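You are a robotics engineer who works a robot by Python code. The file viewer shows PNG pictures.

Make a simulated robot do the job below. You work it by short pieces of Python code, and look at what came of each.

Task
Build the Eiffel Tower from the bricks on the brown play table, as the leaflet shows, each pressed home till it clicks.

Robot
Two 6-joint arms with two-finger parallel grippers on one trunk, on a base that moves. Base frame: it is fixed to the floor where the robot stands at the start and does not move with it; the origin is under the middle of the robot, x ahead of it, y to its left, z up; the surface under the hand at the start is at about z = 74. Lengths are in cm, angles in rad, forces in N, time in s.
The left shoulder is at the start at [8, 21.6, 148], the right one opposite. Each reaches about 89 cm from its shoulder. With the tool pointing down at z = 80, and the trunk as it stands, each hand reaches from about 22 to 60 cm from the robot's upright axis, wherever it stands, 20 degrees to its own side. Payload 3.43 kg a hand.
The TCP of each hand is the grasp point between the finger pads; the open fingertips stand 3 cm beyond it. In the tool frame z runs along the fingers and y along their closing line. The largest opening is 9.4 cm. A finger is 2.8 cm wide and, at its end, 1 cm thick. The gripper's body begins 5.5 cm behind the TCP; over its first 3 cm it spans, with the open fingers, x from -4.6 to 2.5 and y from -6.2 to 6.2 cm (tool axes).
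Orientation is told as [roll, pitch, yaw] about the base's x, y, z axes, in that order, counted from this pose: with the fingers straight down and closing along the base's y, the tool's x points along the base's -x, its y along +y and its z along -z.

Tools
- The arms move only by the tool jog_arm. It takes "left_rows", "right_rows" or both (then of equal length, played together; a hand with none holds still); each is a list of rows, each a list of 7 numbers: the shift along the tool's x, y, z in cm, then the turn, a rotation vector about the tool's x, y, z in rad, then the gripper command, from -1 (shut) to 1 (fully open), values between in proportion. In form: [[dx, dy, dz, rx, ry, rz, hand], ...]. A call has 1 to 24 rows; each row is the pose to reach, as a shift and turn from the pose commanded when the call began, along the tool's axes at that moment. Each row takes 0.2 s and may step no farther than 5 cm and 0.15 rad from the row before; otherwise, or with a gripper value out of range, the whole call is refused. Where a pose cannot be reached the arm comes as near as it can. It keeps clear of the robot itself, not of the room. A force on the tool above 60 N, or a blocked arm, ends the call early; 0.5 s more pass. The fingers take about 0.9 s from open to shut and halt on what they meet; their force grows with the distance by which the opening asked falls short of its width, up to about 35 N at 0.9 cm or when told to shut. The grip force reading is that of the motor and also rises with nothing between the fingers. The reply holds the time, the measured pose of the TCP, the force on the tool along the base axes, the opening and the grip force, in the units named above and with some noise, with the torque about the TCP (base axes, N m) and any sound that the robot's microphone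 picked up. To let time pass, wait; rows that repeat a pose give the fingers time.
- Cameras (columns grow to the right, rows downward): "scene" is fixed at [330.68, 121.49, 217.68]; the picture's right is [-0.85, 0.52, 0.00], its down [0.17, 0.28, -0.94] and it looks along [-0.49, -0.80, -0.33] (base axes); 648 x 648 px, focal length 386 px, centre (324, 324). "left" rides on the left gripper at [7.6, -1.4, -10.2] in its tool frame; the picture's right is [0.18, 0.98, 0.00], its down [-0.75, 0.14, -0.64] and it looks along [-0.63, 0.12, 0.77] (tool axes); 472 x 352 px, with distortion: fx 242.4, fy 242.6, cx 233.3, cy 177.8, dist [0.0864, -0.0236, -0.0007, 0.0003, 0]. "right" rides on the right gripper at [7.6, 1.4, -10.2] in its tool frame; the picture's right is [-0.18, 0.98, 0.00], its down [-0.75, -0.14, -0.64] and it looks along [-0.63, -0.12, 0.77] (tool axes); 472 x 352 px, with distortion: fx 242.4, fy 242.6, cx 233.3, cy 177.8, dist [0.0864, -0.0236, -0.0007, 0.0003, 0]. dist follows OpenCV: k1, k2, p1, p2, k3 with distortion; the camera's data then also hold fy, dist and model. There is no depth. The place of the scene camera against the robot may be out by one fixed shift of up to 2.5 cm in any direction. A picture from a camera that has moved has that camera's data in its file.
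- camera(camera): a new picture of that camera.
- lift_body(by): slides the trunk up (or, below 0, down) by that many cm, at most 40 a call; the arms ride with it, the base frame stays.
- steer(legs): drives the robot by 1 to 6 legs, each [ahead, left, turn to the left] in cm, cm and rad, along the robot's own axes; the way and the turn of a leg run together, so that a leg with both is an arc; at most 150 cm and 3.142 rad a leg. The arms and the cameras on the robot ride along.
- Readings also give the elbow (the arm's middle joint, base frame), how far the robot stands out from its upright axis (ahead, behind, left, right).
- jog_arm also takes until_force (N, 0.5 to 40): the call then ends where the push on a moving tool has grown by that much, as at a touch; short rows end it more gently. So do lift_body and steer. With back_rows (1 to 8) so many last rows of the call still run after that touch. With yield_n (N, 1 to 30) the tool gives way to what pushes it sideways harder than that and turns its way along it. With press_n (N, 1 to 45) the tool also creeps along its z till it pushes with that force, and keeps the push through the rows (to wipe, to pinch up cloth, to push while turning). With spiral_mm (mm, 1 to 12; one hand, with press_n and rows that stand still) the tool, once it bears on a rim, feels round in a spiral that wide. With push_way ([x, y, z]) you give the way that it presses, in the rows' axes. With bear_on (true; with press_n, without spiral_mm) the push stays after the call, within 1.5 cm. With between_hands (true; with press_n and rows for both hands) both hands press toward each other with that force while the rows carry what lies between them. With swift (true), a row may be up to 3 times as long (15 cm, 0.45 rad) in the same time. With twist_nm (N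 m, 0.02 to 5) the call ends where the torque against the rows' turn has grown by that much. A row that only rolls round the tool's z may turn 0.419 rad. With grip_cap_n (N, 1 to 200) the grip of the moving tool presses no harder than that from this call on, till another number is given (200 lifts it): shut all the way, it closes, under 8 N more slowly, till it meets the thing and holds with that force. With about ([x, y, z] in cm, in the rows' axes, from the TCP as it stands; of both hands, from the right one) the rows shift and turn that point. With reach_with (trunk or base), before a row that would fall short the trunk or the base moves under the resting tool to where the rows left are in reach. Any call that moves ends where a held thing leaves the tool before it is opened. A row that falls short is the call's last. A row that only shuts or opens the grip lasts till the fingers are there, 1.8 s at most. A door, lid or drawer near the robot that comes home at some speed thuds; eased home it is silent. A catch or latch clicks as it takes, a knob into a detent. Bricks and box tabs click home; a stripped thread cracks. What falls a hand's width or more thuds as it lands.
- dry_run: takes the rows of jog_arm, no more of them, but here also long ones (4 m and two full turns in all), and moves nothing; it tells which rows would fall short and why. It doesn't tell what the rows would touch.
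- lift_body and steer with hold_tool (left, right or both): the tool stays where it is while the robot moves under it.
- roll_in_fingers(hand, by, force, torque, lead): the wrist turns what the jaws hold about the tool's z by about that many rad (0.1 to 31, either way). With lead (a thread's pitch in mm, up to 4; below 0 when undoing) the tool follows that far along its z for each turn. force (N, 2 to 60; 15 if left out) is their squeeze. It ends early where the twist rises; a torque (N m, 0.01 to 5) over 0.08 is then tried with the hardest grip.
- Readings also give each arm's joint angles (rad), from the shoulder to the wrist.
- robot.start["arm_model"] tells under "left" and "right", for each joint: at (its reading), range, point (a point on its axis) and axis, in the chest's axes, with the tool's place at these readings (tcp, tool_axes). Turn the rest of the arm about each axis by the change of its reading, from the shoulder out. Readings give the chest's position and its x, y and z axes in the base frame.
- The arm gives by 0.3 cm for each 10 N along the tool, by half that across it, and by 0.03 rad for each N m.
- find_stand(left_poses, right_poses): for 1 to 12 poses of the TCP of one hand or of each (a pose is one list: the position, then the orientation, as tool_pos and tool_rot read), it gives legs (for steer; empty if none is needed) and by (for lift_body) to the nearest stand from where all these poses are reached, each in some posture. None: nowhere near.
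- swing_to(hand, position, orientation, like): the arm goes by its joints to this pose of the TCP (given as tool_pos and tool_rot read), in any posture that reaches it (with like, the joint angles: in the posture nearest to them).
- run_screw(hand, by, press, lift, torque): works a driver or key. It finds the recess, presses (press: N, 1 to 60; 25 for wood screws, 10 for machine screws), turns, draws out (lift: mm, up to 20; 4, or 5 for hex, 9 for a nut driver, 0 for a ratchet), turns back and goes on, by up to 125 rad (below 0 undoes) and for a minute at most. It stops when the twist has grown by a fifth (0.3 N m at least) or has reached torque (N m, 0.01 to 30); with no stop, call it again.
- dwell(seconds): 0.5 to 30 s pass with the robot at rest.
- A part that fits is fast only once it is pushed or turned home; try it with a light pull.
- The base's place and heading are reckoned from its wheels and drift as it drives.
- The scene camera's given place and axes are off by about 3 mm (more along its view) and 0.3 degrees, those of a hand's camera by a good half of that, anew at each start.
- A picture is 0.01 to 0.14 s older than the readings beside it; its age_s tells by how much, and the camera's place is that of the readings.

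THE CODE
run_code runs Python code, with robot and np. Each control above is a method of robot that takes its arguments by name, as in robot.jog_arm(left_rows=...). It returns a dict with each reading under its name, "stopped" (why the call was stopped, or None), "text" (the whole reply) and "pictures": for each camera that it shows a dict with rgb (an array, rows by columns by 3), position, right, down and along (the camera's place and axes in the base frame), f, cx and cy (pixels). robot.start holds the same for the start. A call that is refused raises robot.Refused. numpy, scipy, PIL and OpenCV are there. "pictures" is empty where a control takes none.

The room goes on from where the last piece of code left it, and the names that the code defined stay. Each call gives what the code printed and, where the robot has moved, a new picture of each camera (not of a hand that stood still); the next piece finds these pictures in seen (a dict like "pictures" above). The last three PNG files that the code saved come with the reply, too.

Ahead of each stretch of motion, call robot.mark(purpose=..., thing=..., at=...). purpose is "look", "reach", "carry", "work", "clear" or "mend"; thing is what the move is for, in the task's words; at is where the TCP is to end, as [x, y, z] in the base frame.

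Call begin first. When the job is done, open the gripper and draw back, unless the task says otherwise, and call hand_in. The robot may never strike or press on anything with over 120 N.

Request:
begin()

```text
The code runs in /workdir/runs/start0.
clock: 0.0
left_tool_pos: [52.84, -5.86, 107.52]
left_tool_rot: [-0.001, 0.001, 0.0]
left_force: [-0.1, -0.1, -0.2]
left_torque: [-0.01, -0.02, 0.03]
left_opening: 9.42
left_gripper_force: 0.1
left_joint angles: [-0.546, 0.543, 0.0, 1.436, 0.0, -1.979, 0.546]
left_elbow: [26.78, 10.22, 118.93]
right_tool_pos: [32.22, -40.51, 98.65]
right_tool_rot: [0.0, 0.0, 0.002]
right_force: [0.1, -0.1, -0.4]
right_torque: [0.0, -0.01, 0.03]
right_opening: 9.41
right_gripper_force: 0.0
right_joint angles: [0.665, -0.113, 0.0, 2.042, 0.0, -1.929, -0.667]
right_elbow: [7.71, -21.49, 111.35]
trunk travel left (down, up): [-81.1, 2.9]
robot x, y, heading: [0.53, 0.22, -0.002]
stands out: [58.2, 33.2, 31.2, 46.7]
chest position: [-0.0, 0.05, 148.09]
chest axes: [[1.0, 0.0, -0.0002], [0.0, 1.0, 0.0001], [0.0002, -0.0001, 1.0]]
at 0 s; pictures: scene, right, left
```

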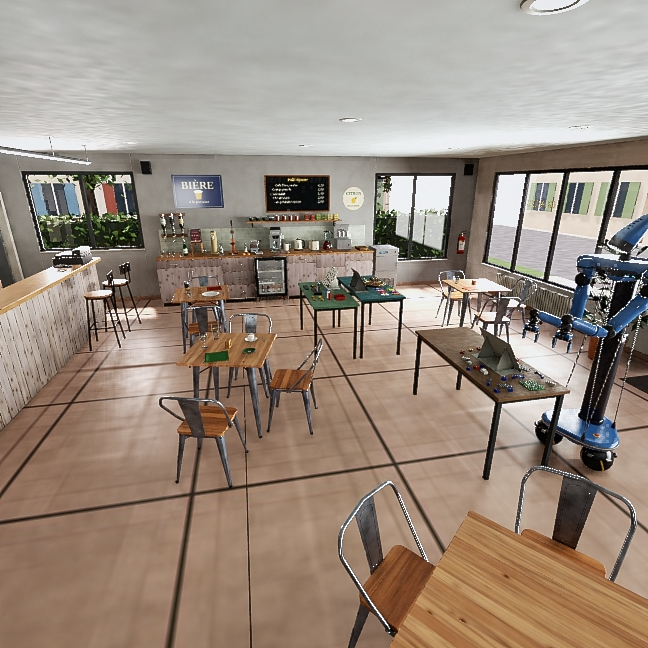

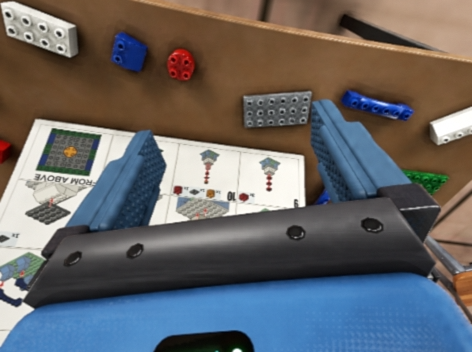

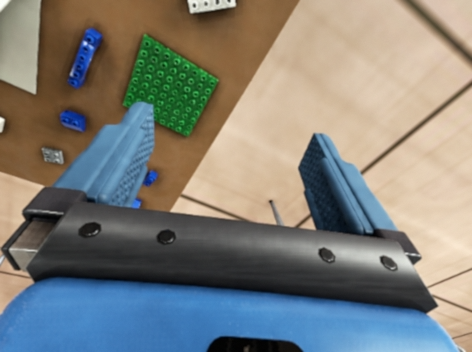

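```python
import cv2, json, os
from PIL import Image
print(robot.start.keys())
for k,v in robot.start.items():
    if k not in ('pictures','text'): print(k, v)
for k,p in robot.start['pictures'].items():
    print(k, {a:b for a,b in p.items() if a!='rgb'})
def sv(name, img, s=1, crop=None):
    if crop is not None:
        img = img[crop[1]:crop[3], crop[0]:crop[2]]
    im = cv2.resize(img, None, fx=s, fy=s, interpolation=cv2.INTER_CUBIC)
    Image.fromarray(im).save(name)
P=robot.start['pictures']
sv('a.png', P['scene']['rgb'], 5, (400,220,648,480))
sv('b.png', P['right']['rgb'], 3)
sv('c.png', P['left']['rgb'], 3)
```

```text
dict_keys(['stopped', 'text', 'clock', 'left_tool_pos', 'left_tool_rot', 'left_force', 'left_torque', 'left_opening', 'left_gripper_force', 'left_joint angles', 'left_elbow', 'right_tool_pos', 'right_tool_rot', 'right_force', 'right_torque', 'right_opening', 'right_gripper_force', 'right_joint angles', 'right_elbow', 'trunk travel left (down, up)', 'robot x, y, heading', 'stands out', 'chest position', 'chest axes', 'pictures', 'arm_model'])
stopped None
clock 0.0
left_tool_pos [52.84, -5.86, 107.52]
left_tool_rot [-0.001, 0.001, 0.0]
left_force [-0.1, -0.1, -0.2]
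left_torque [-0.01, -0.02, 0.03]
left_opening 9.42
left_gripper_force 0.1
left_joint angles [-0.546, 0.543, 0.0, 1.436, 0.0, -1.979, 0.546]
left_elbow [26.78, 10.22, 118.93]
right_tool_pos [32.22, -40.51, 98.65]
right_tool_rot [0.0, 0.0, 0.002]
right_force [0.1, -0.1, -0.4]
right_torque [0.0, -0.01, 0.03]
right_opening 9.41
right_gripper_force 0.0
right_joint angles [0.665, -0.113, 0.0, 2.042, 0.0, -1.929, -0.667]
right_elbow [7.71, -21.49, 111.35]
trunk travel left (down, up) [-81.1, 2.9]
robot x, y, heading [0.53, 0.22, -0.002]
stands out [58.2, 33.2, 31.2, 46.7]
chest position [-0.0, 0.05, 148.09]
chest axes [[1.0, 0.0, -0.0002], [0.0, 1.0, 0.0001], [0.0002, -0.0001, 1.0]]
arm_model {'left': {'at': [-0.54699, 0.54315, 0.0, 1.43658, 0.0, -1.97973, 0.54699], 'range': [[-1.8675, 1.8675], [-1.15192, 2.16421], [0.0, 0.0], [0.03491, 2.56563], [-2.86234, 2.86234], [-2.00713, 2.00713], [-3.00197, 3.00197]], 'point': [[7.97, 21.58, 10.21], [7.97, 21.58, 0.02], [12.77, 18.65, -9.29], [26.68, 10.18, -29.09], [35.9, 4.57, -28.44], [52.82, -5.73, -19.85], [52.82, -5.73, -26.85]], 'axis': [[-0.0002, 0.0001, 1.0], [-0.5201, -0.8541, 0.0], [0.0, 0.0, 0.0], [-0.5201, -0.8541, 0.0], [-0.7836, 0.4772, -0.3978], [-0.5201, -0.8541, -0.0001], [-0.0002, 0.0, 1.0]], 'slides': [False, False, False, False, False, False, False], 'tcp': [52.83, -5.73, -40.35], 'tool_axes': [[-1.0, 0.0, -0.0002], [0.0, 1.0, 0.0], [0.0002, 0.0, -1.0]]}, 'right': {'at': [0.66514, -0.11292, 0.0, 2.04273, -0.00052, -1.92911, -0.66672], 'range': [[-1.8675, 1.8675], [-1.15192, 2.16421], [0.0, 0.0], [0.03491, 2.56563], [-2.86234, 2.86234], [-2.00713, 2.00713], [-3.00197, 3.00197]], 'point': [[7.97, -21.55, 10.21], [7.97, -21.55, 0.02], [7.01, -20.79, -10.78], [7.66, -21.3, -36.41], [16.17, -27.98, -36.3], [32.08, -40.45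, -28.71], [32.08, -40.46, -35.71]], 'axis': [[0.0002, -0.0001, -1.0], [-0.6172, -0.7868, 0.0], [0.0, 0.0, 0.0], [-0.6172, -0.7868, 0.0], [0.7366, -0.5778, 0.3516], [-0.6173, -0.7867, 0.0004], [0.0005, -0.001, -1.0]], 'slides': [False, False, False, False, False, False, False], 'tcp': [32.09, -40.47, -49.21], 'tool_axes': [[-1.0, -0.0014, -0.0005], [-0.0014, 1.0, -0.001], [0.0005, -0.001, -1.0]]}}
scene {'position': array([330.68, 121.49, 217.68]), 'right': array([-0.8529,  0.5221,  0.    ]), 'down': array([ 0.1744,  0.285 , -0.9425]), 'along': array([-0.4921, -0.8039, -0.3341]), 'f': 385.6, 'cx': 324.0, 'cy': 324.0, 'age_s': 0.057}
right {'position': array([ 24.36, -38.95, 108.94]), 'right': array([ 0.1816,  0.9834, -0.0014]), 'down': array([ 0.7538, -0.1382,  0.6424]), 'along': array([ 0.6316, -0.1178, -0.7663]), 'f': 242.4, 'cx': 233.3, 'cy': 177.8, 'fy': 242.6, 'dist': array([ 0.0864, -0.0236, -0.0007,  0.0003,  0.    ]), 'model': 'radial', 'age_s': 0.039}
left {'position': array([ 45.29,  -7.16, 117.7 ]), 'right': array([-0.1852,  0.9827,  0.001 ]), 'down': array([0.753 , 0.1413, 0.6427]), 'along': array([ 0.6315,  0.1197, -0.7661]), 'f': 242.4, 'cx': 233.3, 'cy': 177.8, 'fy': 242.6, 'dist': array([ 0.0864, -0.0236, -0.0007,  0.0003,  0.    ]), 'model': 'radial', 'age_s': 0.039}
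at 0 s; pictures: a.png, b.png, c.png
```

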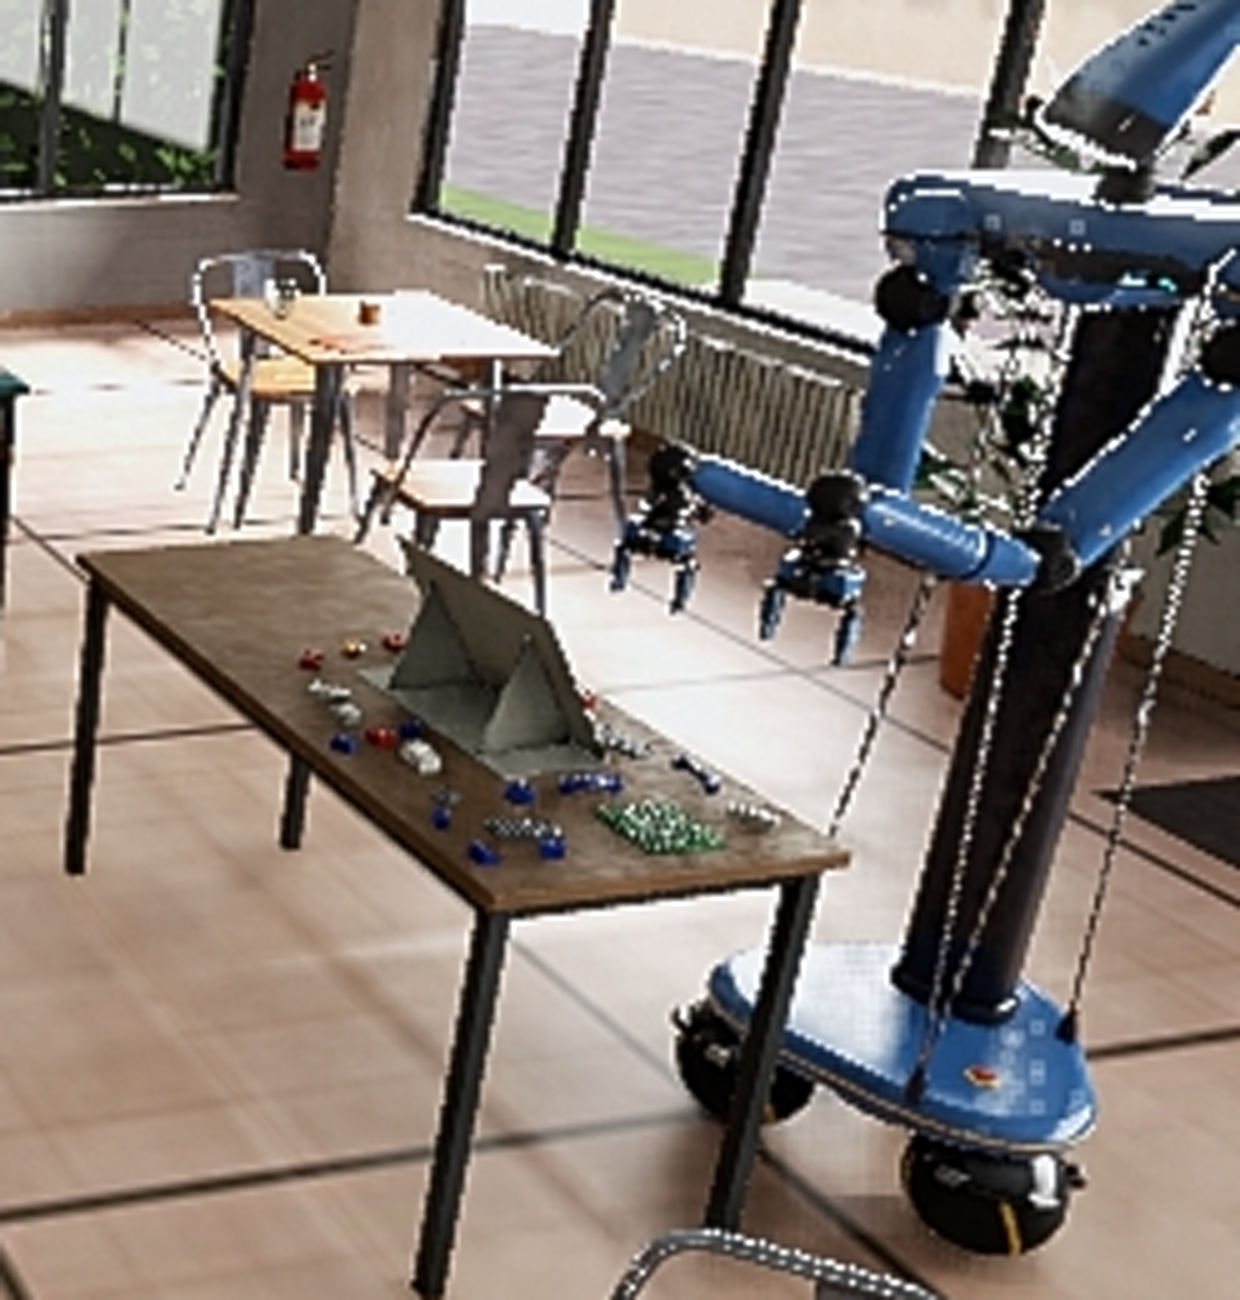

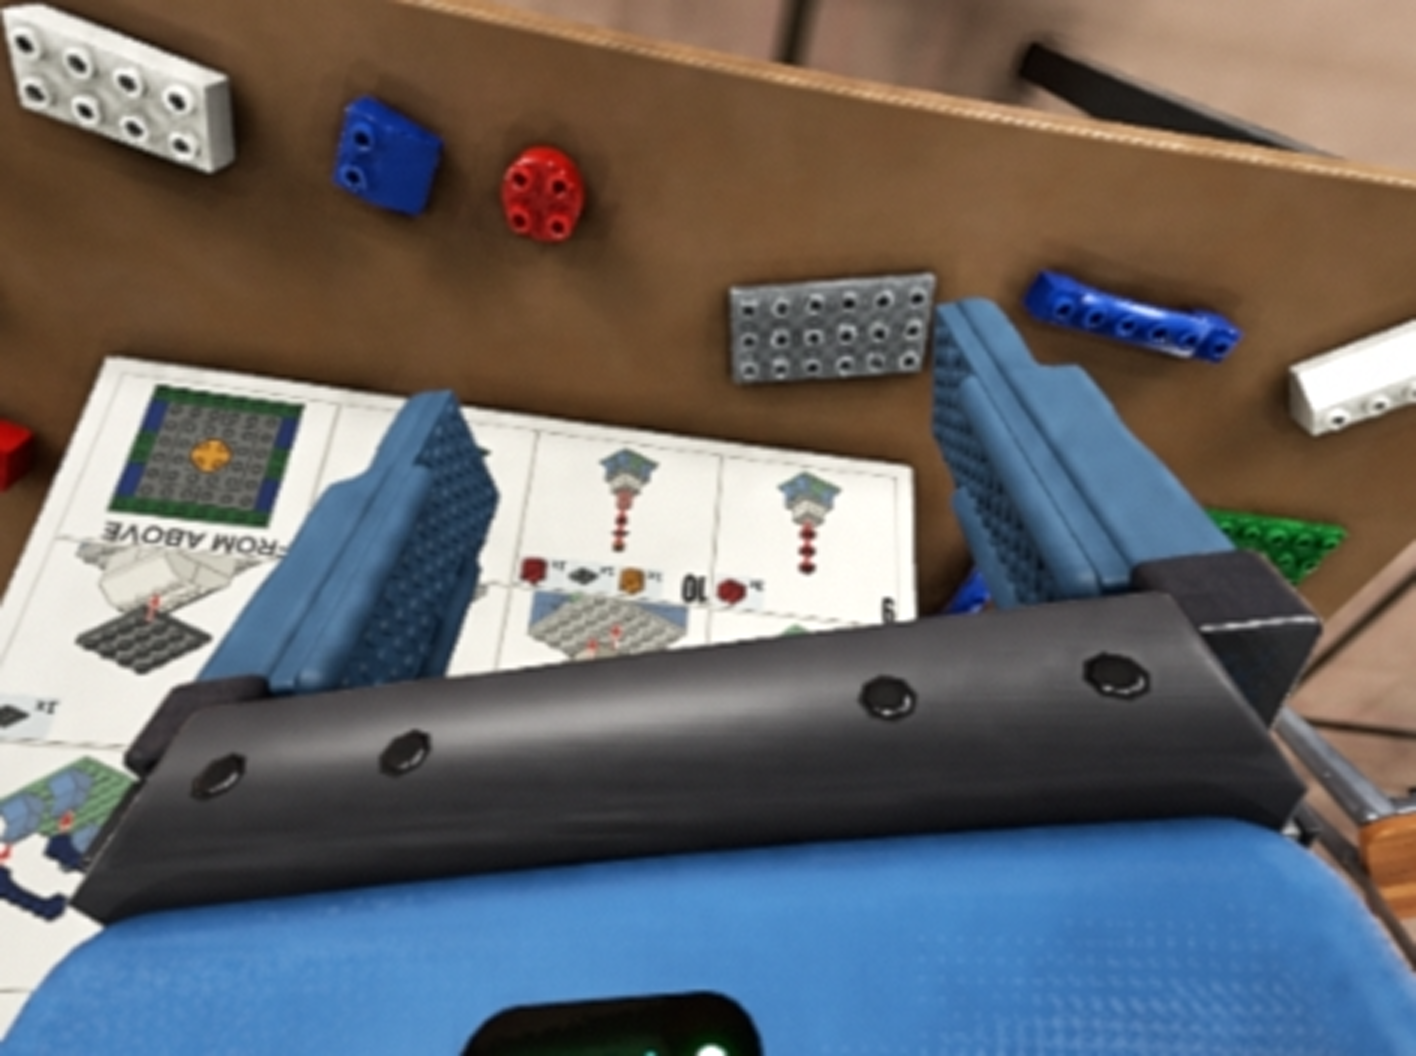

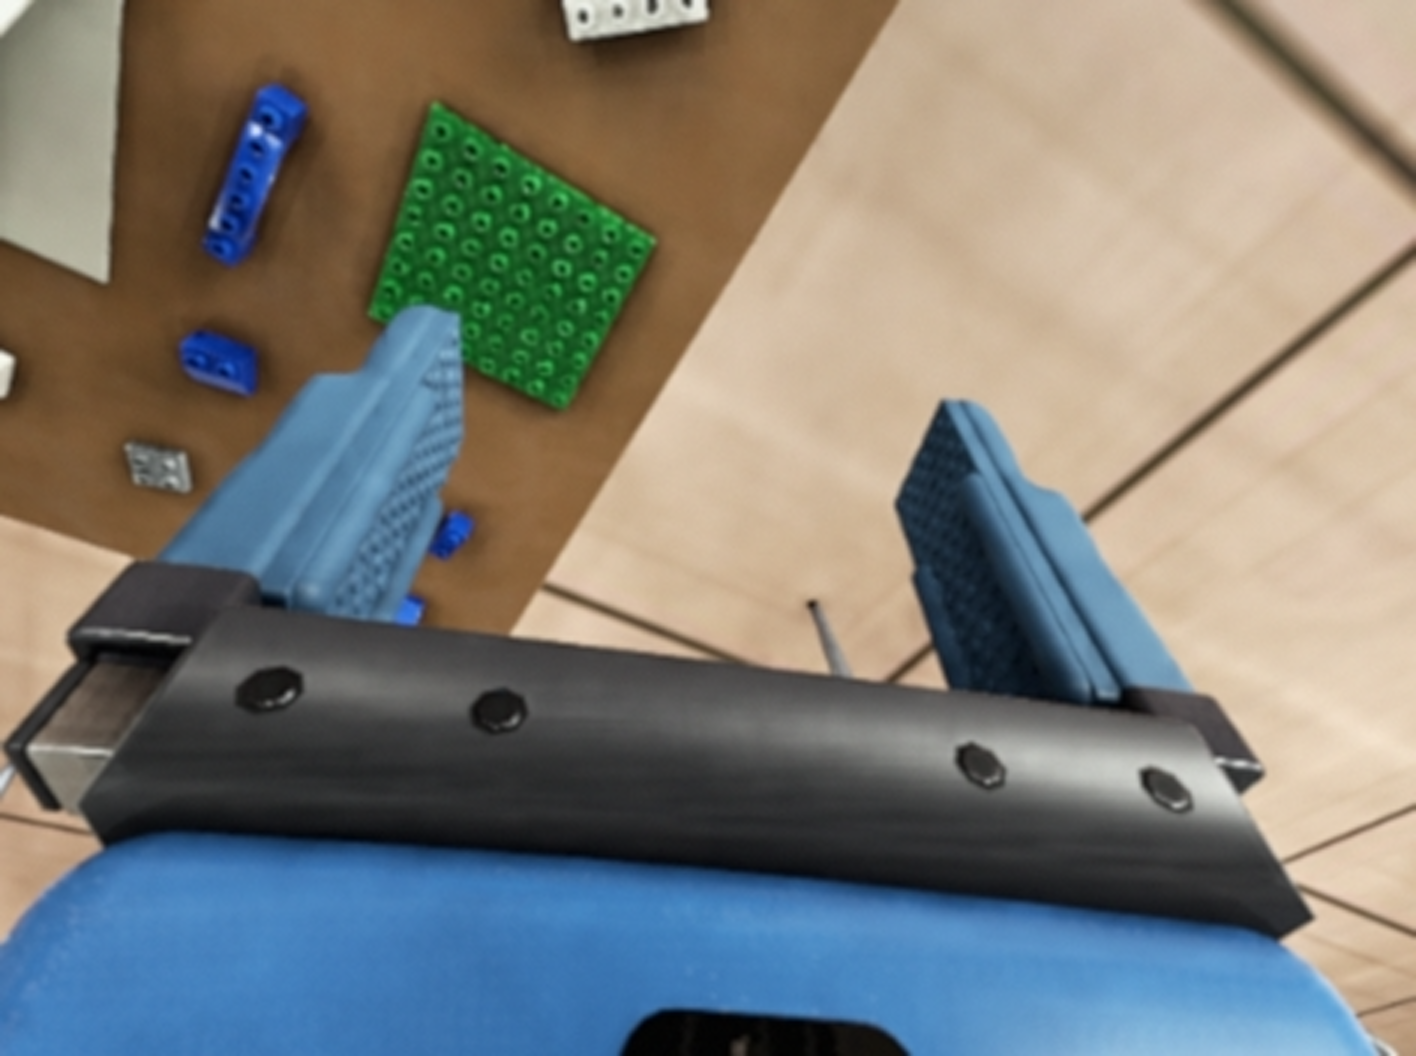

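```python
from scipy.spatial.transform import Rotation as Rot
def K_of(p):
    return np.array([[p['f'],0,p['cx']],[0,p.get('fy',p['f']),p['cy']],[0,0,1.]])
def Rc(p):
    R=np.array([p['right'],p['down'],p['along']],float)
    U,S,Vt=np.linalg.svd(R); return U@Vt
def proj(p,X):
    X=np.asarray(X,float); sh=X.shape[:-1]
    Y=(X.reshape(-1,3)-p['position'])@Rc(p).T
    z=np.maximum(Y[:,2],1e-3)
    x=Y[:,0]/z; y=Y[:,1]/z
    d=p.get('dist')
    if d is not None:
        r2=np.minimum(x*x+y*y,2.6)
        k=1+d[0]*r2+d[1]*r2*r2+d[4]*r2**3
        x,y=x*k+2*d[2]*x*y+d[3]*(r2+2*x*x), y*k+d[2]*(r2+2*y*y)+2*d[3]*x*y
    return np.stack([x*p['f']+p['cx'],y*p.get('fy',p['f'])+p['cy']],-1).reshape(sh+(2,))
def ray(p,uv):
    uv=np.asarray(uv,float).reshape(-1,1,2)
    d=p.get('dist')
    n=cv2.undistortPointsIter(uv,K_of(p),np.zeros(5) if d is None else np.array(d,float),None,None,(3,50,1e-9)).reshape(-1,2)
    v=np.c_[n,np.ones(len(n))]@Rc(p)
    return v/np.linalg.norm(v,axis=1,keepdims=True)
def onz(p,uv,z):
    v=ray(p,uv); t=(z-p['position'][2])/v[:,2]
    return p['position']+v*t[:,None]
def ortho(p,x0,x1,y0,y1,z,s=10,grid=5):
    # picture: up = +x, left = +y
    xs=np.arange(x1,x0,-1/s); ys=np.arange(y1,y0,-1/s)
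    X,Y=np.meshgrid(xs,ys,indexing='ij')
    uv=proj(p,np.stack([X,Y,np.full_like(X,z)],-1)).astype(np.float32)
    im=cv2.remap(p['rgb'],uv[...,0],uv[...,1],cv2.INTER_CUBIC)
    im=np.ascontiguousarray(im)
    if grid:
        for x in np.arange(np.ceil(x0/grid)*grid,x1,grid):
            r=int(round((x1-x)*s)); cv2.line(im,(0,r),(12,r),(255,255,0),1); cv2.putText(im,'%g'%x,(14,r+4),0,0.4,(255,255,0),1)
            for y in np.arange(np.ceil(y0/grid)*grid,y1,grid):
                c=int(round((y1-y)*s)); cv2.drawMarker(im,(c,r),(255,255,0),cv2.MARKER_CROSS,4,1)
        for y in np.arange(np.ceil(y0/grid)*grid,y1,grid):
            c=int(round((y1-y)*s)); cv2.line(im,(c,0),(c,12),(255,255,0),1); cv2.putText(im,'%g'%y,(c-12,24),0,0.4,(255,255,0),1)
    return im
Image.fromarray(ortho(P['scene'],0,130,-150,20,74,7,10)).save('a.png')
Image.fromarray(ortho(P['right'],10,90,-90,10,75,11,10)).save('b.png')
Image.fromarray(ortho(P['left'],10,110,-70,30,75,11,10)).save('c.png')
```

```text
at 0 s; pictures: a.png, b.png, c.png
```

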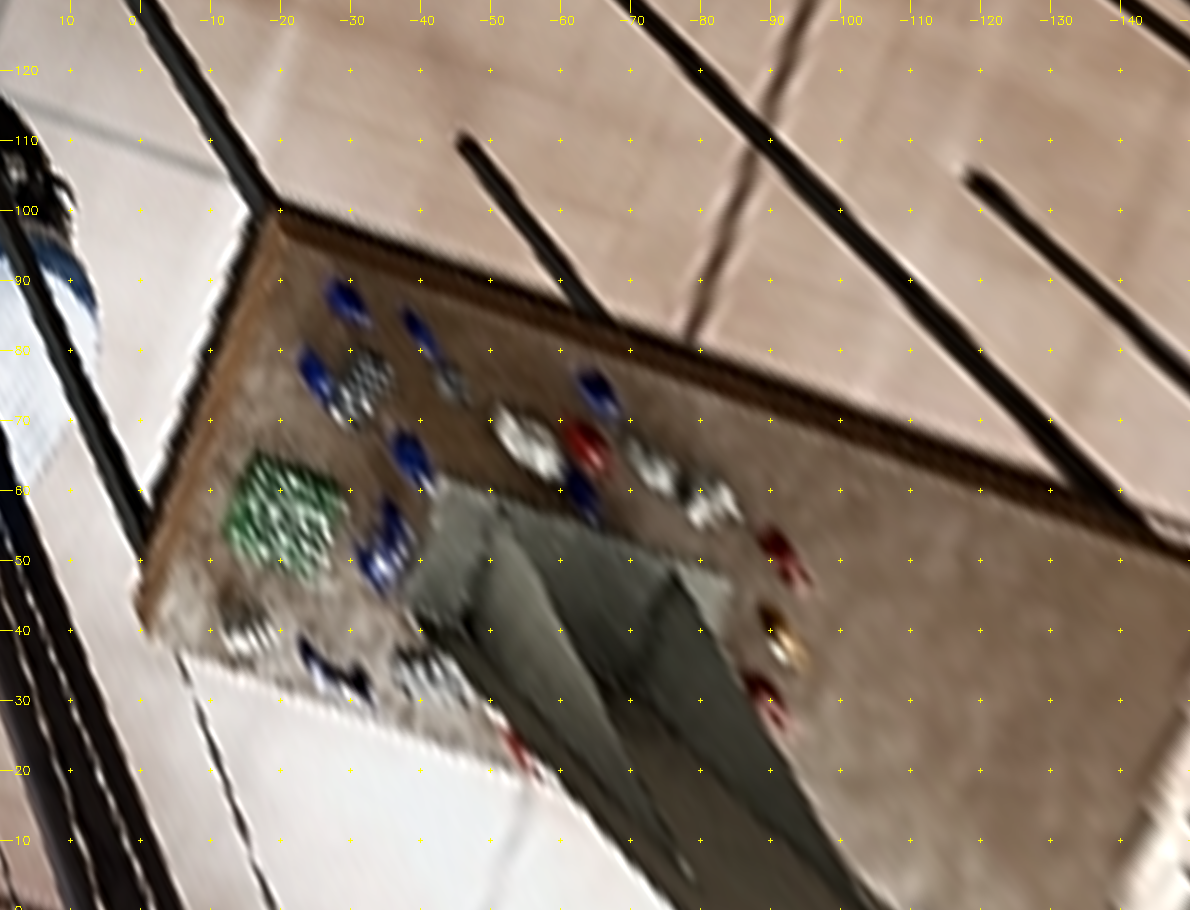

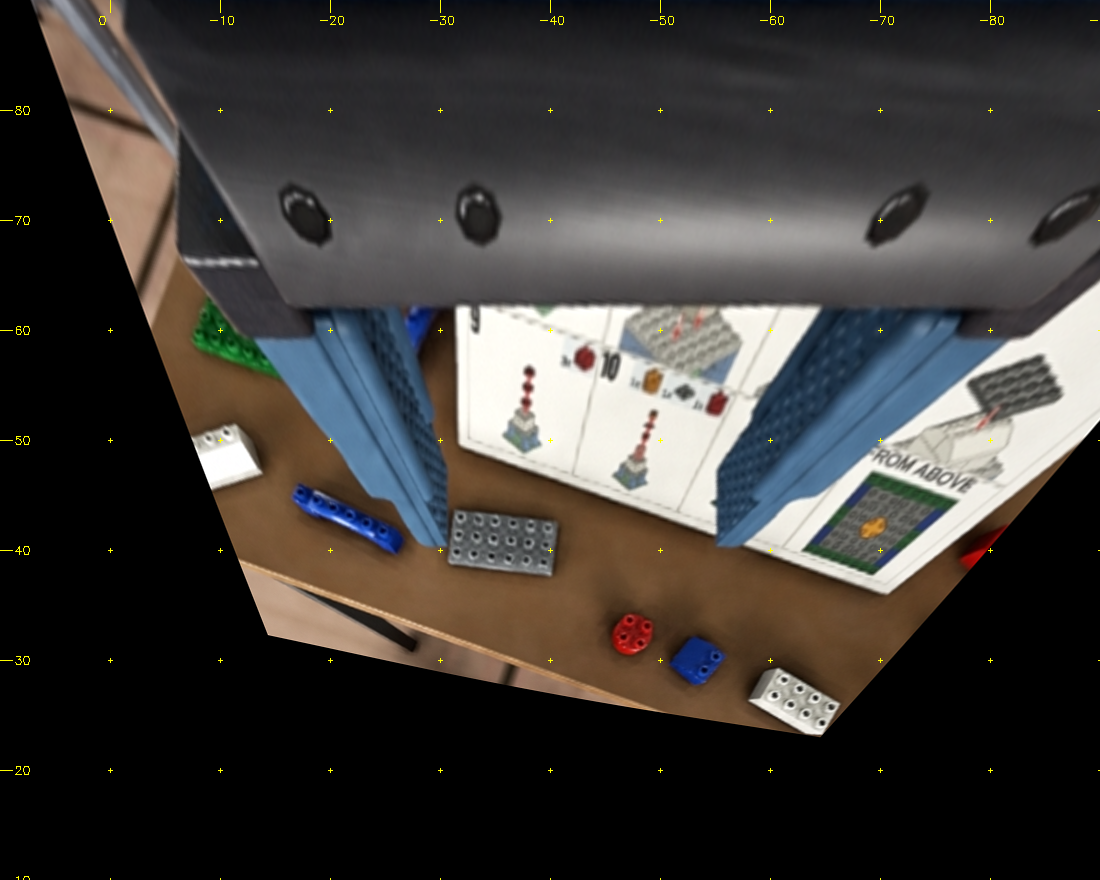

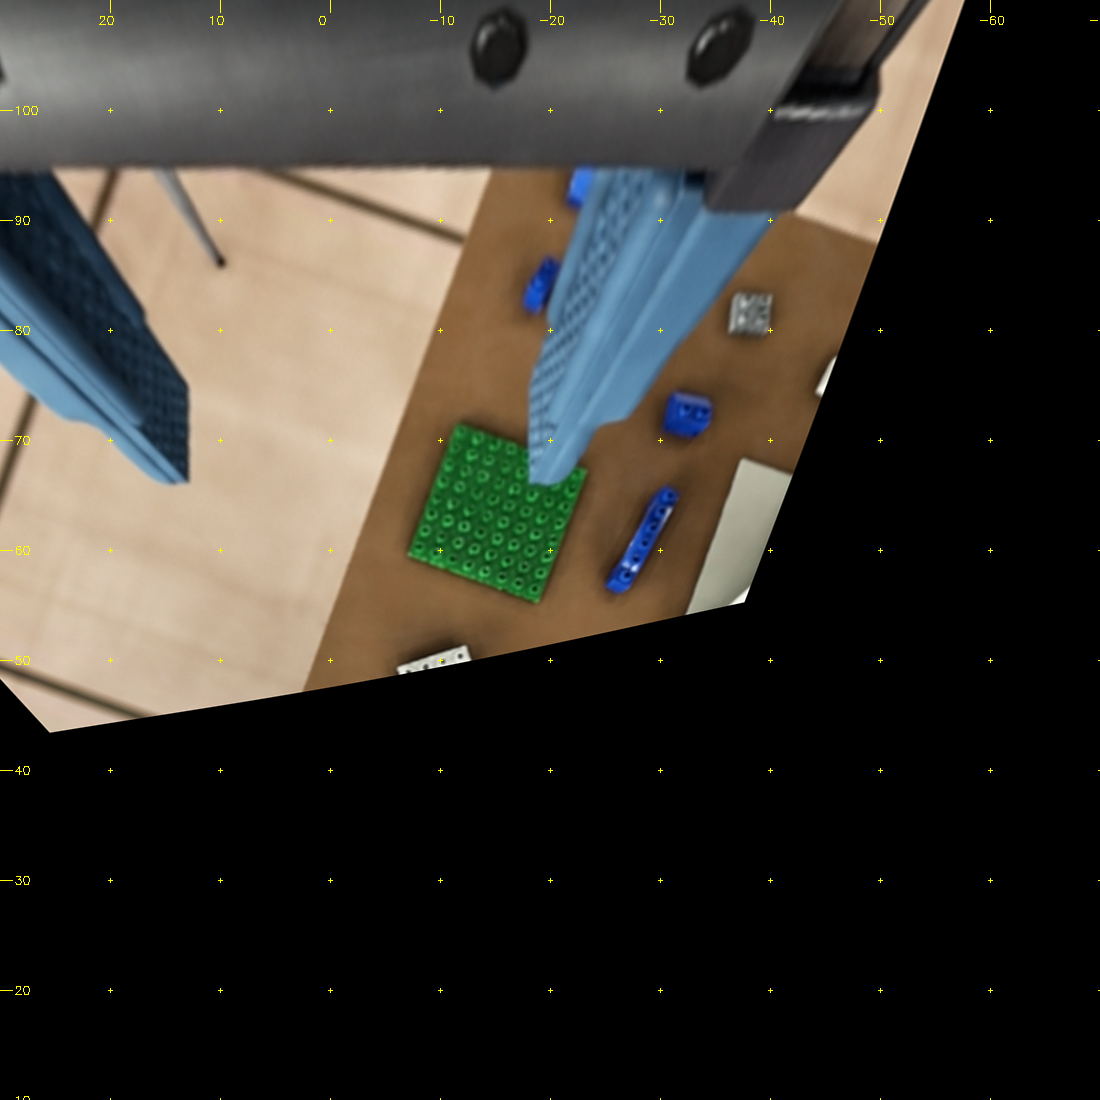

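```python
pr=P['right']
A=onz(pr,[[107/3-.33,357/3-.33],[912/3-.33,467/3-.33]],74.5); print(A, np.linalg.norm(A[0]-A[1]))
e=(A[1]-A[0]); e/=np.linalg.norm(e); n=np.array([e[1],-e[0],0]); print(e,n, np.degrees(np.arctan2(n[1],n[0])))
for a,uv in ((A[1],[915/3,615/3]),(A[0],[0,600/3])):
    v=ray(pr,[uv])[0]
    t=((a-pr['position'])@e)/(v@e); X=pr['position']+t*v; d=X-a
    print(X, d@n, d[2], np.degrees(np.arctan2(d[2],d@n)))
# scene: easel's corners
ps=P['scene']
for nm,uv in dict(topfar=(402,540),topnear=(547,622),botnear=(604,765),tabNL=(850,855),tabFL=(490,905),tabFR=(78,555),tabNR=(330,535)).items():
    u=400+uv[0]/5-.4; v=220+uv[1]/5-.4
    print(nm,[onz(ps,[[u,v]],z)[0].round(1) for z in (74,78,100,104)])
```

```text
[[ 36.21082116 -71.0753368   74.5       ]
 [ 49.99685522 -31.52079288  74.5       ]] 41.88814485615263
[0.32911541 0.9442897  0.        ] [ 0.9442897  -0.32911541  0.        ] -19.215093410936866
[ 54.0820433  -32.94461267  82.05668339] 4.326202082801383 7.556683391114234 60.20885789692282
[ 42.04490331 -73.10870256  85.35941271] 6.178275721363921 10.859412712123742 60.36303389221797
topfar [array([ -19.4, -125.7,   74. ]), array([  -9.7, -118.8,   78. ]), array([ 43.9, -81. , 100. ]), array([ 53.7, -74.1, 104. ])]
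topnear [array([ -4. , -80.6,  74. ]), array([  5.3, -74.9,  78. ]), array([ 56.5, -44. , 100. ]), array([ 65.8, -38.4, 104. ])]
botnear [array([ 43.7, -37.8,  74. ]), array([ 51.7, -33.3,  78. ]), array([ 95.7,  -9. , 100. ]), array([103.6,  -4.5, 104. ])]
tabNL [array([40. , -0.6, 74. ]), array([48.1,  2.8, 78. ]), array([ 92.6,  21.5, 100. ]), array([100.7,  24.9, 104. ])]
tabFL [array([ 98.8, -19.7,  74. ]), array([105.2, -15.7,  78. ]), array([140.7,   5.9, 100. ]), array([147.2,   9.8, 104. ])]
tabFR [array([  47.3, -155.6,   74. ]), array([  55.2, -147.9,   78. ]), array([  98.6, -105.5,  100. ]), array([106.5, -97.8, 104. ])]
tabNR [array([  -8.7, -136. ,   74. ]), array([   0.8, -128.9,   78. ]), array([ 52.7, -89.4, 100. ]), array([ 62.2, -82.3, 104. ])]
at 0 s; pictures: none, as the robot has not moved
```

```python
R0=np.diag([-1.,1,-1])
def Rrpy(r): return Rot.from_euler('xyz',r).as_matrix()@R0
def rpy(R): return Rot.from_matrix(R@R0).as_euler('xyz')
def Rdown(yaw): return Rrpy([0,0,yaw])
ST={'last':robot.start,'grip':{'left':1.,'right':1.}}
PICS=[]
def upd(r):
    if 'left_tool_pos' in r or 'right_tool_pos' in r:
        d=dict(ST['last']); d.update(r); ST['last']=d
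    return r
def pose(h):
    r=ST['last']; return np.array(r[h+'_tool_pos'],float),Rrpy(r[h+'_tool_rot'])
def brief(r,hs=('left','right')):
    s='t=%.1f stopped=%s'%(r.get('clock',-1),r.get('stopped'))
    for h in hs:
        if h+'_tool_pos' in r:
            s+='\n %s pos %s rot %s F %s T %s open %s gf %s'%(h,r[h+'_tool_pos'],r[h+'_tool_rot'],r[h+'_force'],r[h+'_torque'],r[h+'_opening'],r[h+'_gripper_force'])
    known=set(robot.start.keys())
    for k in r:
        if k not in known: s+='\n  %s: %s'%(k,r[k])
    print(s)
def g_of(w): return float(np.clip(w/9.4*2-1,-1,1))
def path(p0,Rs,g0,wps,v=3.5,w=0.12,blend=True):
    # wps: list of (pos,R,grip); one flowing path, eased at both ends
    from scipy.ndimage import gaussian_filter1d
    pts=[(p0,Rs,g0)]+[(np.array(p,float),R,g) for p,R,g in wps]
    T=[0]
    for a,b in zip(pts[:-1],pts[1:]):
        T.append(T[-1]+max(np.linalg.norm(b[0]-a[0])/v,Rot.from_matrix(a[1].T@b[1]).magnitude()/w,1e-3))
    T=np.array(T); L=T[-1]
    n=max(1,int(np.ceil(L+ (1.0 if L>1.5 else 0))))
    u=np.arange(1,n+1)/n
    if n>=4:
        a=1.0/n  # ramp share
        vm=1/(1-a)
        u=np.where(u<a,vm*u*u/(2*a),np.where(u>1-a,1-vm*(1-u)**2/(2*a),vm*(u-a/2)))
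    out=[]
    for t in u*L:
        i=min(np.searchsorted(T,t-1e-9)-1,len(pts)-2); i=max(i,0); f=(t-T[i])/(T[i+1]-T[i])
        a,b=pts[i],pts[i+1]
        R=a[1]@Rot.from_rotvec(f*Rot.from_matrix(a[1].T@b[1]).as_rotvec()).as_matrix()
        out.append((a[0]+f*(b[0]-a[0]),R,a[2]+f*(b[2]-a[2])))
    return out
def torows(p0,Rs,seq):
    return [[*map(float,Rs.T@(p-p0)),*map(float,Rot.from_matrix(Rs.T@R).as_rotvec()),float(np.clip(g,-1,1))] for p,R,g in seq]
def plan(h,wps,**k):
    p0,Rs=pose(h)
    wps=[(p,R,ST['grip'][h] if g is None else g) for p,R,g in wps]
    return path(p0,Rs,ST['grip'][h],wps,**k)
def run(seqs,**kw):
    n=max(len(s) for s in seqs.values())
    seqs={h:s+[s[-1]]*(n-len(s)) for h,s in seqs.items()}
    base={h:pose(h) for h in seqs}
    nch=int(np.ceil(n/24)); sz=int(np.ceil(n/nch))
    for i in range(0,n,sz):
        a={h+'_rows':torows(*base[h],s[i:i+sz]) for h,s in seqs.items()}
        r=upd(robot.jog_arm(**a,**kw))
        for h,s in seqs.items():
            e_=s[i:i+sz][-1]; ST['grip'][h]=e_[2]; base[h]=e_[:2]
        if r['stopped']: break
    return r
def go(h,wps,v=3.5,w=0.12,**kw):
    return run({h:plan(h,wps,v=v,w=w)},**kw)
def dry(h,wps):
    p0,Rs=pose(h)
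    r=robot.dry_run(**{h+'_rows':torows(p0,Rs,[(np.array(p,float),R,1 if g is None else g) for p,R,g in wps])}); return r['text']
def snap(c,n=1,tag=None):
    ps=[robot.camera(camera=c)['pictures'][c] for i in range(n)]
    p=dict(ps[-1])
    if n>1:
        p['rgb']=np.clip(np.mean([q['rgb'].astype(float) for q in ps],0)+.5,0,255).astype(np.uint8)
        for k in ('position','right','down','along'): p[k]=np.mean([q[k] for q in ps],0)
    p['tag']=tag; p['cam']=c; p['state']=ST['last']
    PICS.append(p); return p
# camera mount (tool frame) from the start data
CAM={}
for h in ('left','right'):
    p0,Rs=pose(h); CAM[h]=(Rs.T@(P[h]['position']-p0), Rs.T@Rc(P[h]).T)
    print(h,CAM[h][0].round(2),CAM[h][1].T.round(3))
def tool_for_cam(h,cpos,right,down):
    Rcam=np.array([right,down,np.cross(right,down)]).T
    R=Rcam@CAM[h][1].T
    return np.array(cpos)-R@CAM[h][0],R
LO=A.mean(0); Le=e.copy(); Lu=n*0.5+np.array([0,0,.866]); Ln=-n*.866+np.array([0,0,.5])
LP=[tool_for_cam('right',LO+s*Lu+22*Ln,Le,Lu) for s in (15.5,25,34.5)]
for p,R in LP: print(p.round(1),rpy(R).round(2))
print(dry('right',[(p,R,1) for p,R in LP]))
```

```text
left [  7.56  -1.31 -10.17] [[ 0.185  0.983 -0.002]
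 [-0.752  0.141 -0.644]
 [-0.632  0.121  0.765]]
right [  7.86   1.58 -10.29] [[-0.184  0.983  0.001]
 [-0.753 -0.14  -0.642]
 [-0.631 -0.119  0.766]]
[ 42.8 -51.3  92. ] [-0.07 -0.34 -0.14]
[ 47.3 -52.9 100.2] [-0.07 -0.34 -0.14]
[ 51.8 -54.4 108.5] [-0.07 -0.34 -0.14]
every row is in reach
at 0 s; pictures: scene
```

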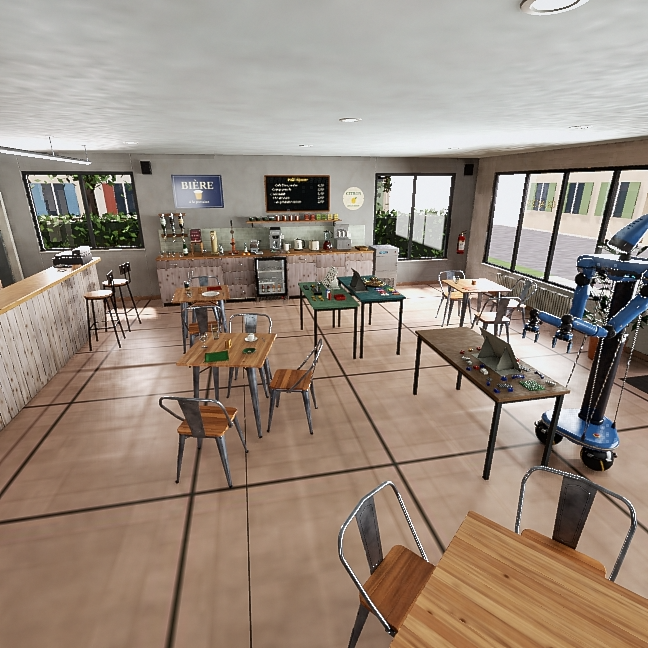

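```python
def leaf(p,s=30,u0=-22,u1=22,v0=-1,v1=31):
    us=np.arange(u1,u0,-1/s); vs=np.arange(v1,v0,-1/s)
    V,U=np.meshgrid(vs,us,indexing='ij')
    X=LO+U[...,None]*Le+V[...,None]*Lu
    uv=proj(p,X).astype(np.float32)
    return cv2.remap(p['rgb'],uv[...,0],uv[...,1],cv2.INTER_LANCZOS4)
robot.mark(purpose='look',thing='leaflet',at=LP[0][0].tolist())
r=go('right',[(*LP[0],1)]); brief(r); print(r['text'])
L1=snap('right',6,'leaf1')
for q in range(4):
    pp=robot.camera(camera='right'); print(pp.keys() if q==0 else '',pp['pictures']['right']['position'],pp['pictures']['right']['along'],pp.get('right_tool_pos'),pp.get('right_tool_rot'))
Image.fromarray(leaf(L1,36,v1=18)).save('a.png')
```

```text
t=1.7 stopped=None
 left pos [52.86, -5.88, 107.48] rot [-0.001, 0.001, 0.0] F [-0.2, 0.3, 0.5] T [0.0, -0.04, -0.02] open 9.42 gf 0.1
 right pos [42.73, -51.33, 92.24] rot [-0.064, -0.34, -0.138] F [-0.2, 1.0, 0.3] T [0.0, 0.01, 0.01] open 9.41 gf 0.2
  right joints allow a turn about the tool's z of: [3.491, -2.269]
clock: 1.7
left_tool_pos: [52.86, -5.88, 107.48]
left_tool_rot: [-0.001, 0.001, 0.0]
left_force: [-0.2, 0.3, 0.5]
left_torque: [0.0, -0.04, -0.02]
left_opening: 9.42
left_gripper_force: 0.1
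left_joint angles: [-0.546, 0.543, 0.0, 1.435, 0.0, -1.979, 0.546]
left_elbow: [26.78, 10.22, 118.93]
right_tool_pos: [42.73, -51.33, 92.24]
right_tool_rot: [-0.064, -0.34, -0.138]
right_force: [-0.2, 1.0, 0.3]
right_torque: [0.0, 0.01, 0.01]
right_opening: 9.41
right_gripper_force: 0.2
right_joint angles: [0.771, 0.103, 0.0, 1.56, 0.15, -1.349, -0.634]
right_elbow: [13.59, -26.64, 112.33]
right joints allow a turn about the tool's z of: [3.491, -2.269]
trunk travel left (down, up): [-81.1, 2.9]
robot x, y, heading: [0.53, 0.22, -0.002]
stands out: [58.2, 33.2, 31.1, 57.6]
chest position: [-0.0, 0.04, 148.09]
chest axes: [[1.0, 0.0, -0.0002], [0.0, 1.0, 0.0001], [0.0002, -0.0001, 1.0]]
dict_keys(['stopped', 'text', 'taken', 'pictures']) [ 32.52 -47.75  99.08] [ 0.8171 -0.2834 -0.5019] None None
 [ 32.52 -47.75  99.08] [ 0.8171 -0.2834 -0.5019] None None
 [ 32.52 -47.75  99.08] [ 0.8171 -0.2834 -0.5019] None None
 [ 32.52 -47.75  99.08] [ 0.8171 -0.2834 -0.5019] None None
at 2 s; pictures: scene, right, a.png
```

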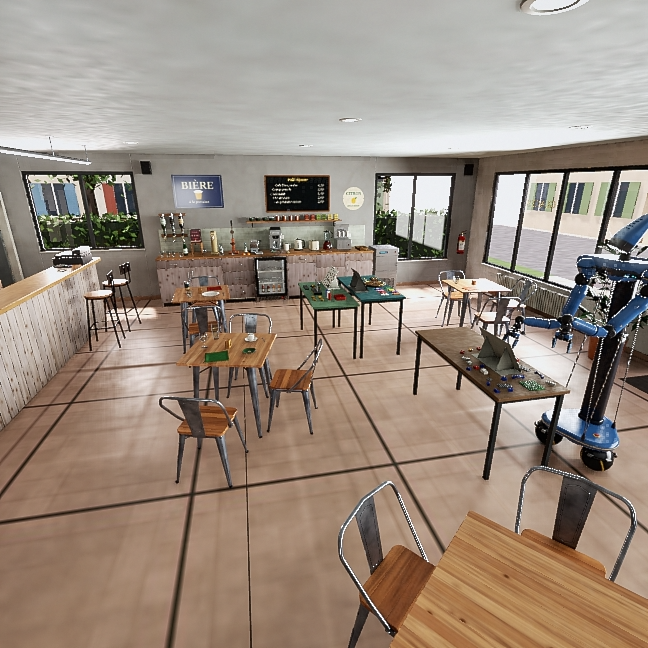

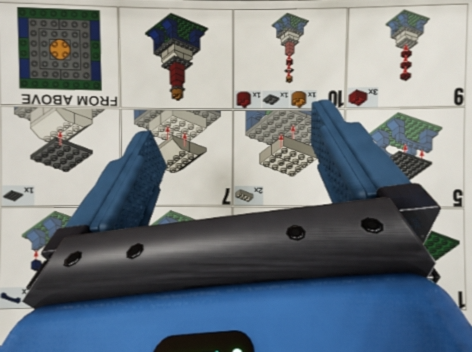

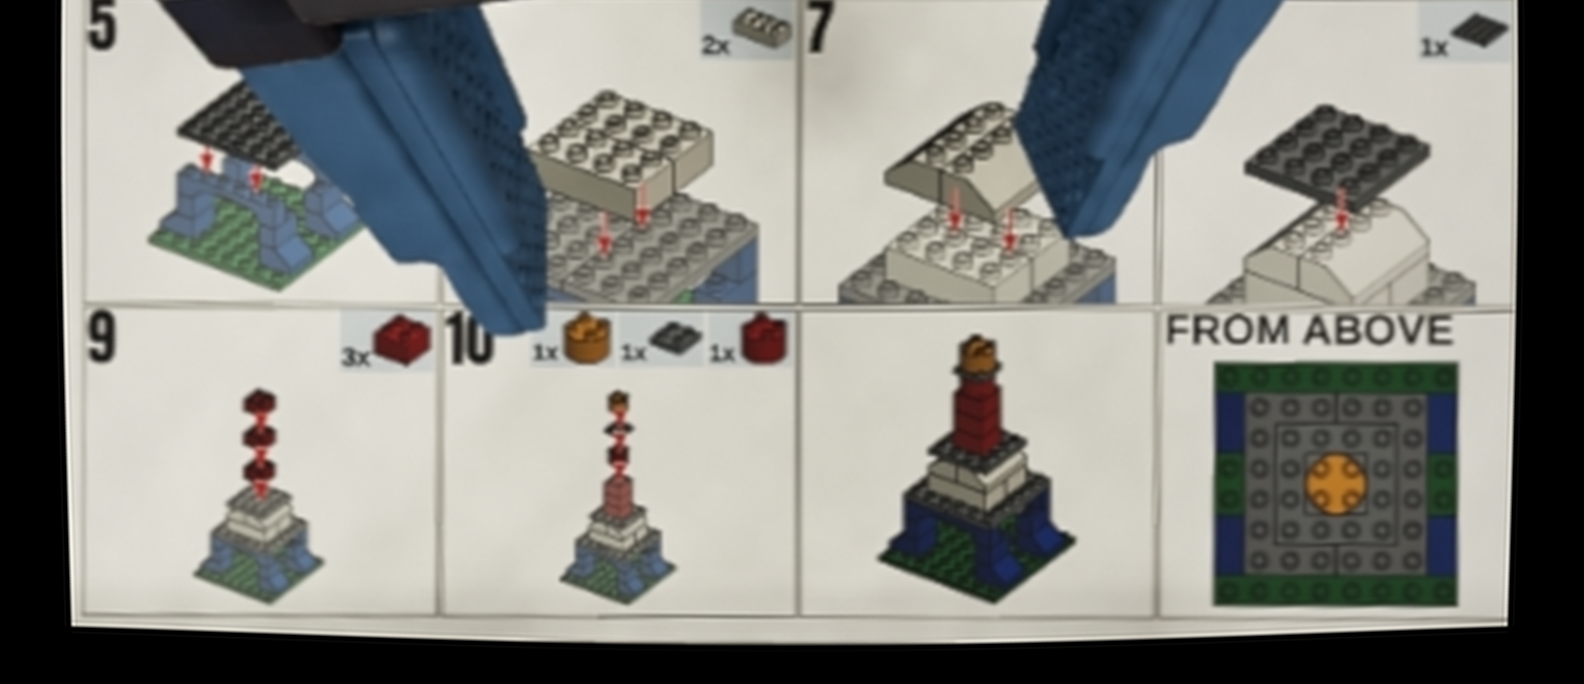

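```python
LP=[tool_for_cam('right',LO+s*Lu+22*Ln,Le,Lu) for s in (15.5,23.5,32.5)]
robot.mark(purpose='look',thing='leaflet',at=LP[2][0].tolist())
r=go('right',[(*LP[1],1)]); brief(r,['right'])
L2=snap('right',6,'leaf2')
r=go('right',[(*LP[2],1)]); brief(r,['right'])
L3=snap('right',6,'leaf3')
Image.fromarray(leaf(L2,45,u0=-20.5,u1=20.5,v0=8,v1=20)).save('a.png')
Image.fromarray(leaf(L3,45,u0=-20.5,u1=20.5,v0=17,v1=31)).save('b.png')
```

```text
t=3.0 stopped=None
 right pos [46.58, -52.51, 98.58] rot [-0.07, -0.349, -0.136] F [-0.1, 0.3, -0.2] T [0.04, 0.02, -0.02] open 9.41 gf 0.1
  right joints allow a turn about the tool's z of: [3.491, -2.443]
t=4.3 stopped=None
 right pos [50.69, -54.18, 106.94] rot [-0.066, -0.342, -0.138] F [0.8, 0.0, 0.2] T [0.02, -0.03, 0.0] open 9.41 gf 0.1
  right joints allow a turn about the tool's z of: [3.491, -2.443]
at 4 s; pictures: scene, right, a.png, b.png
```

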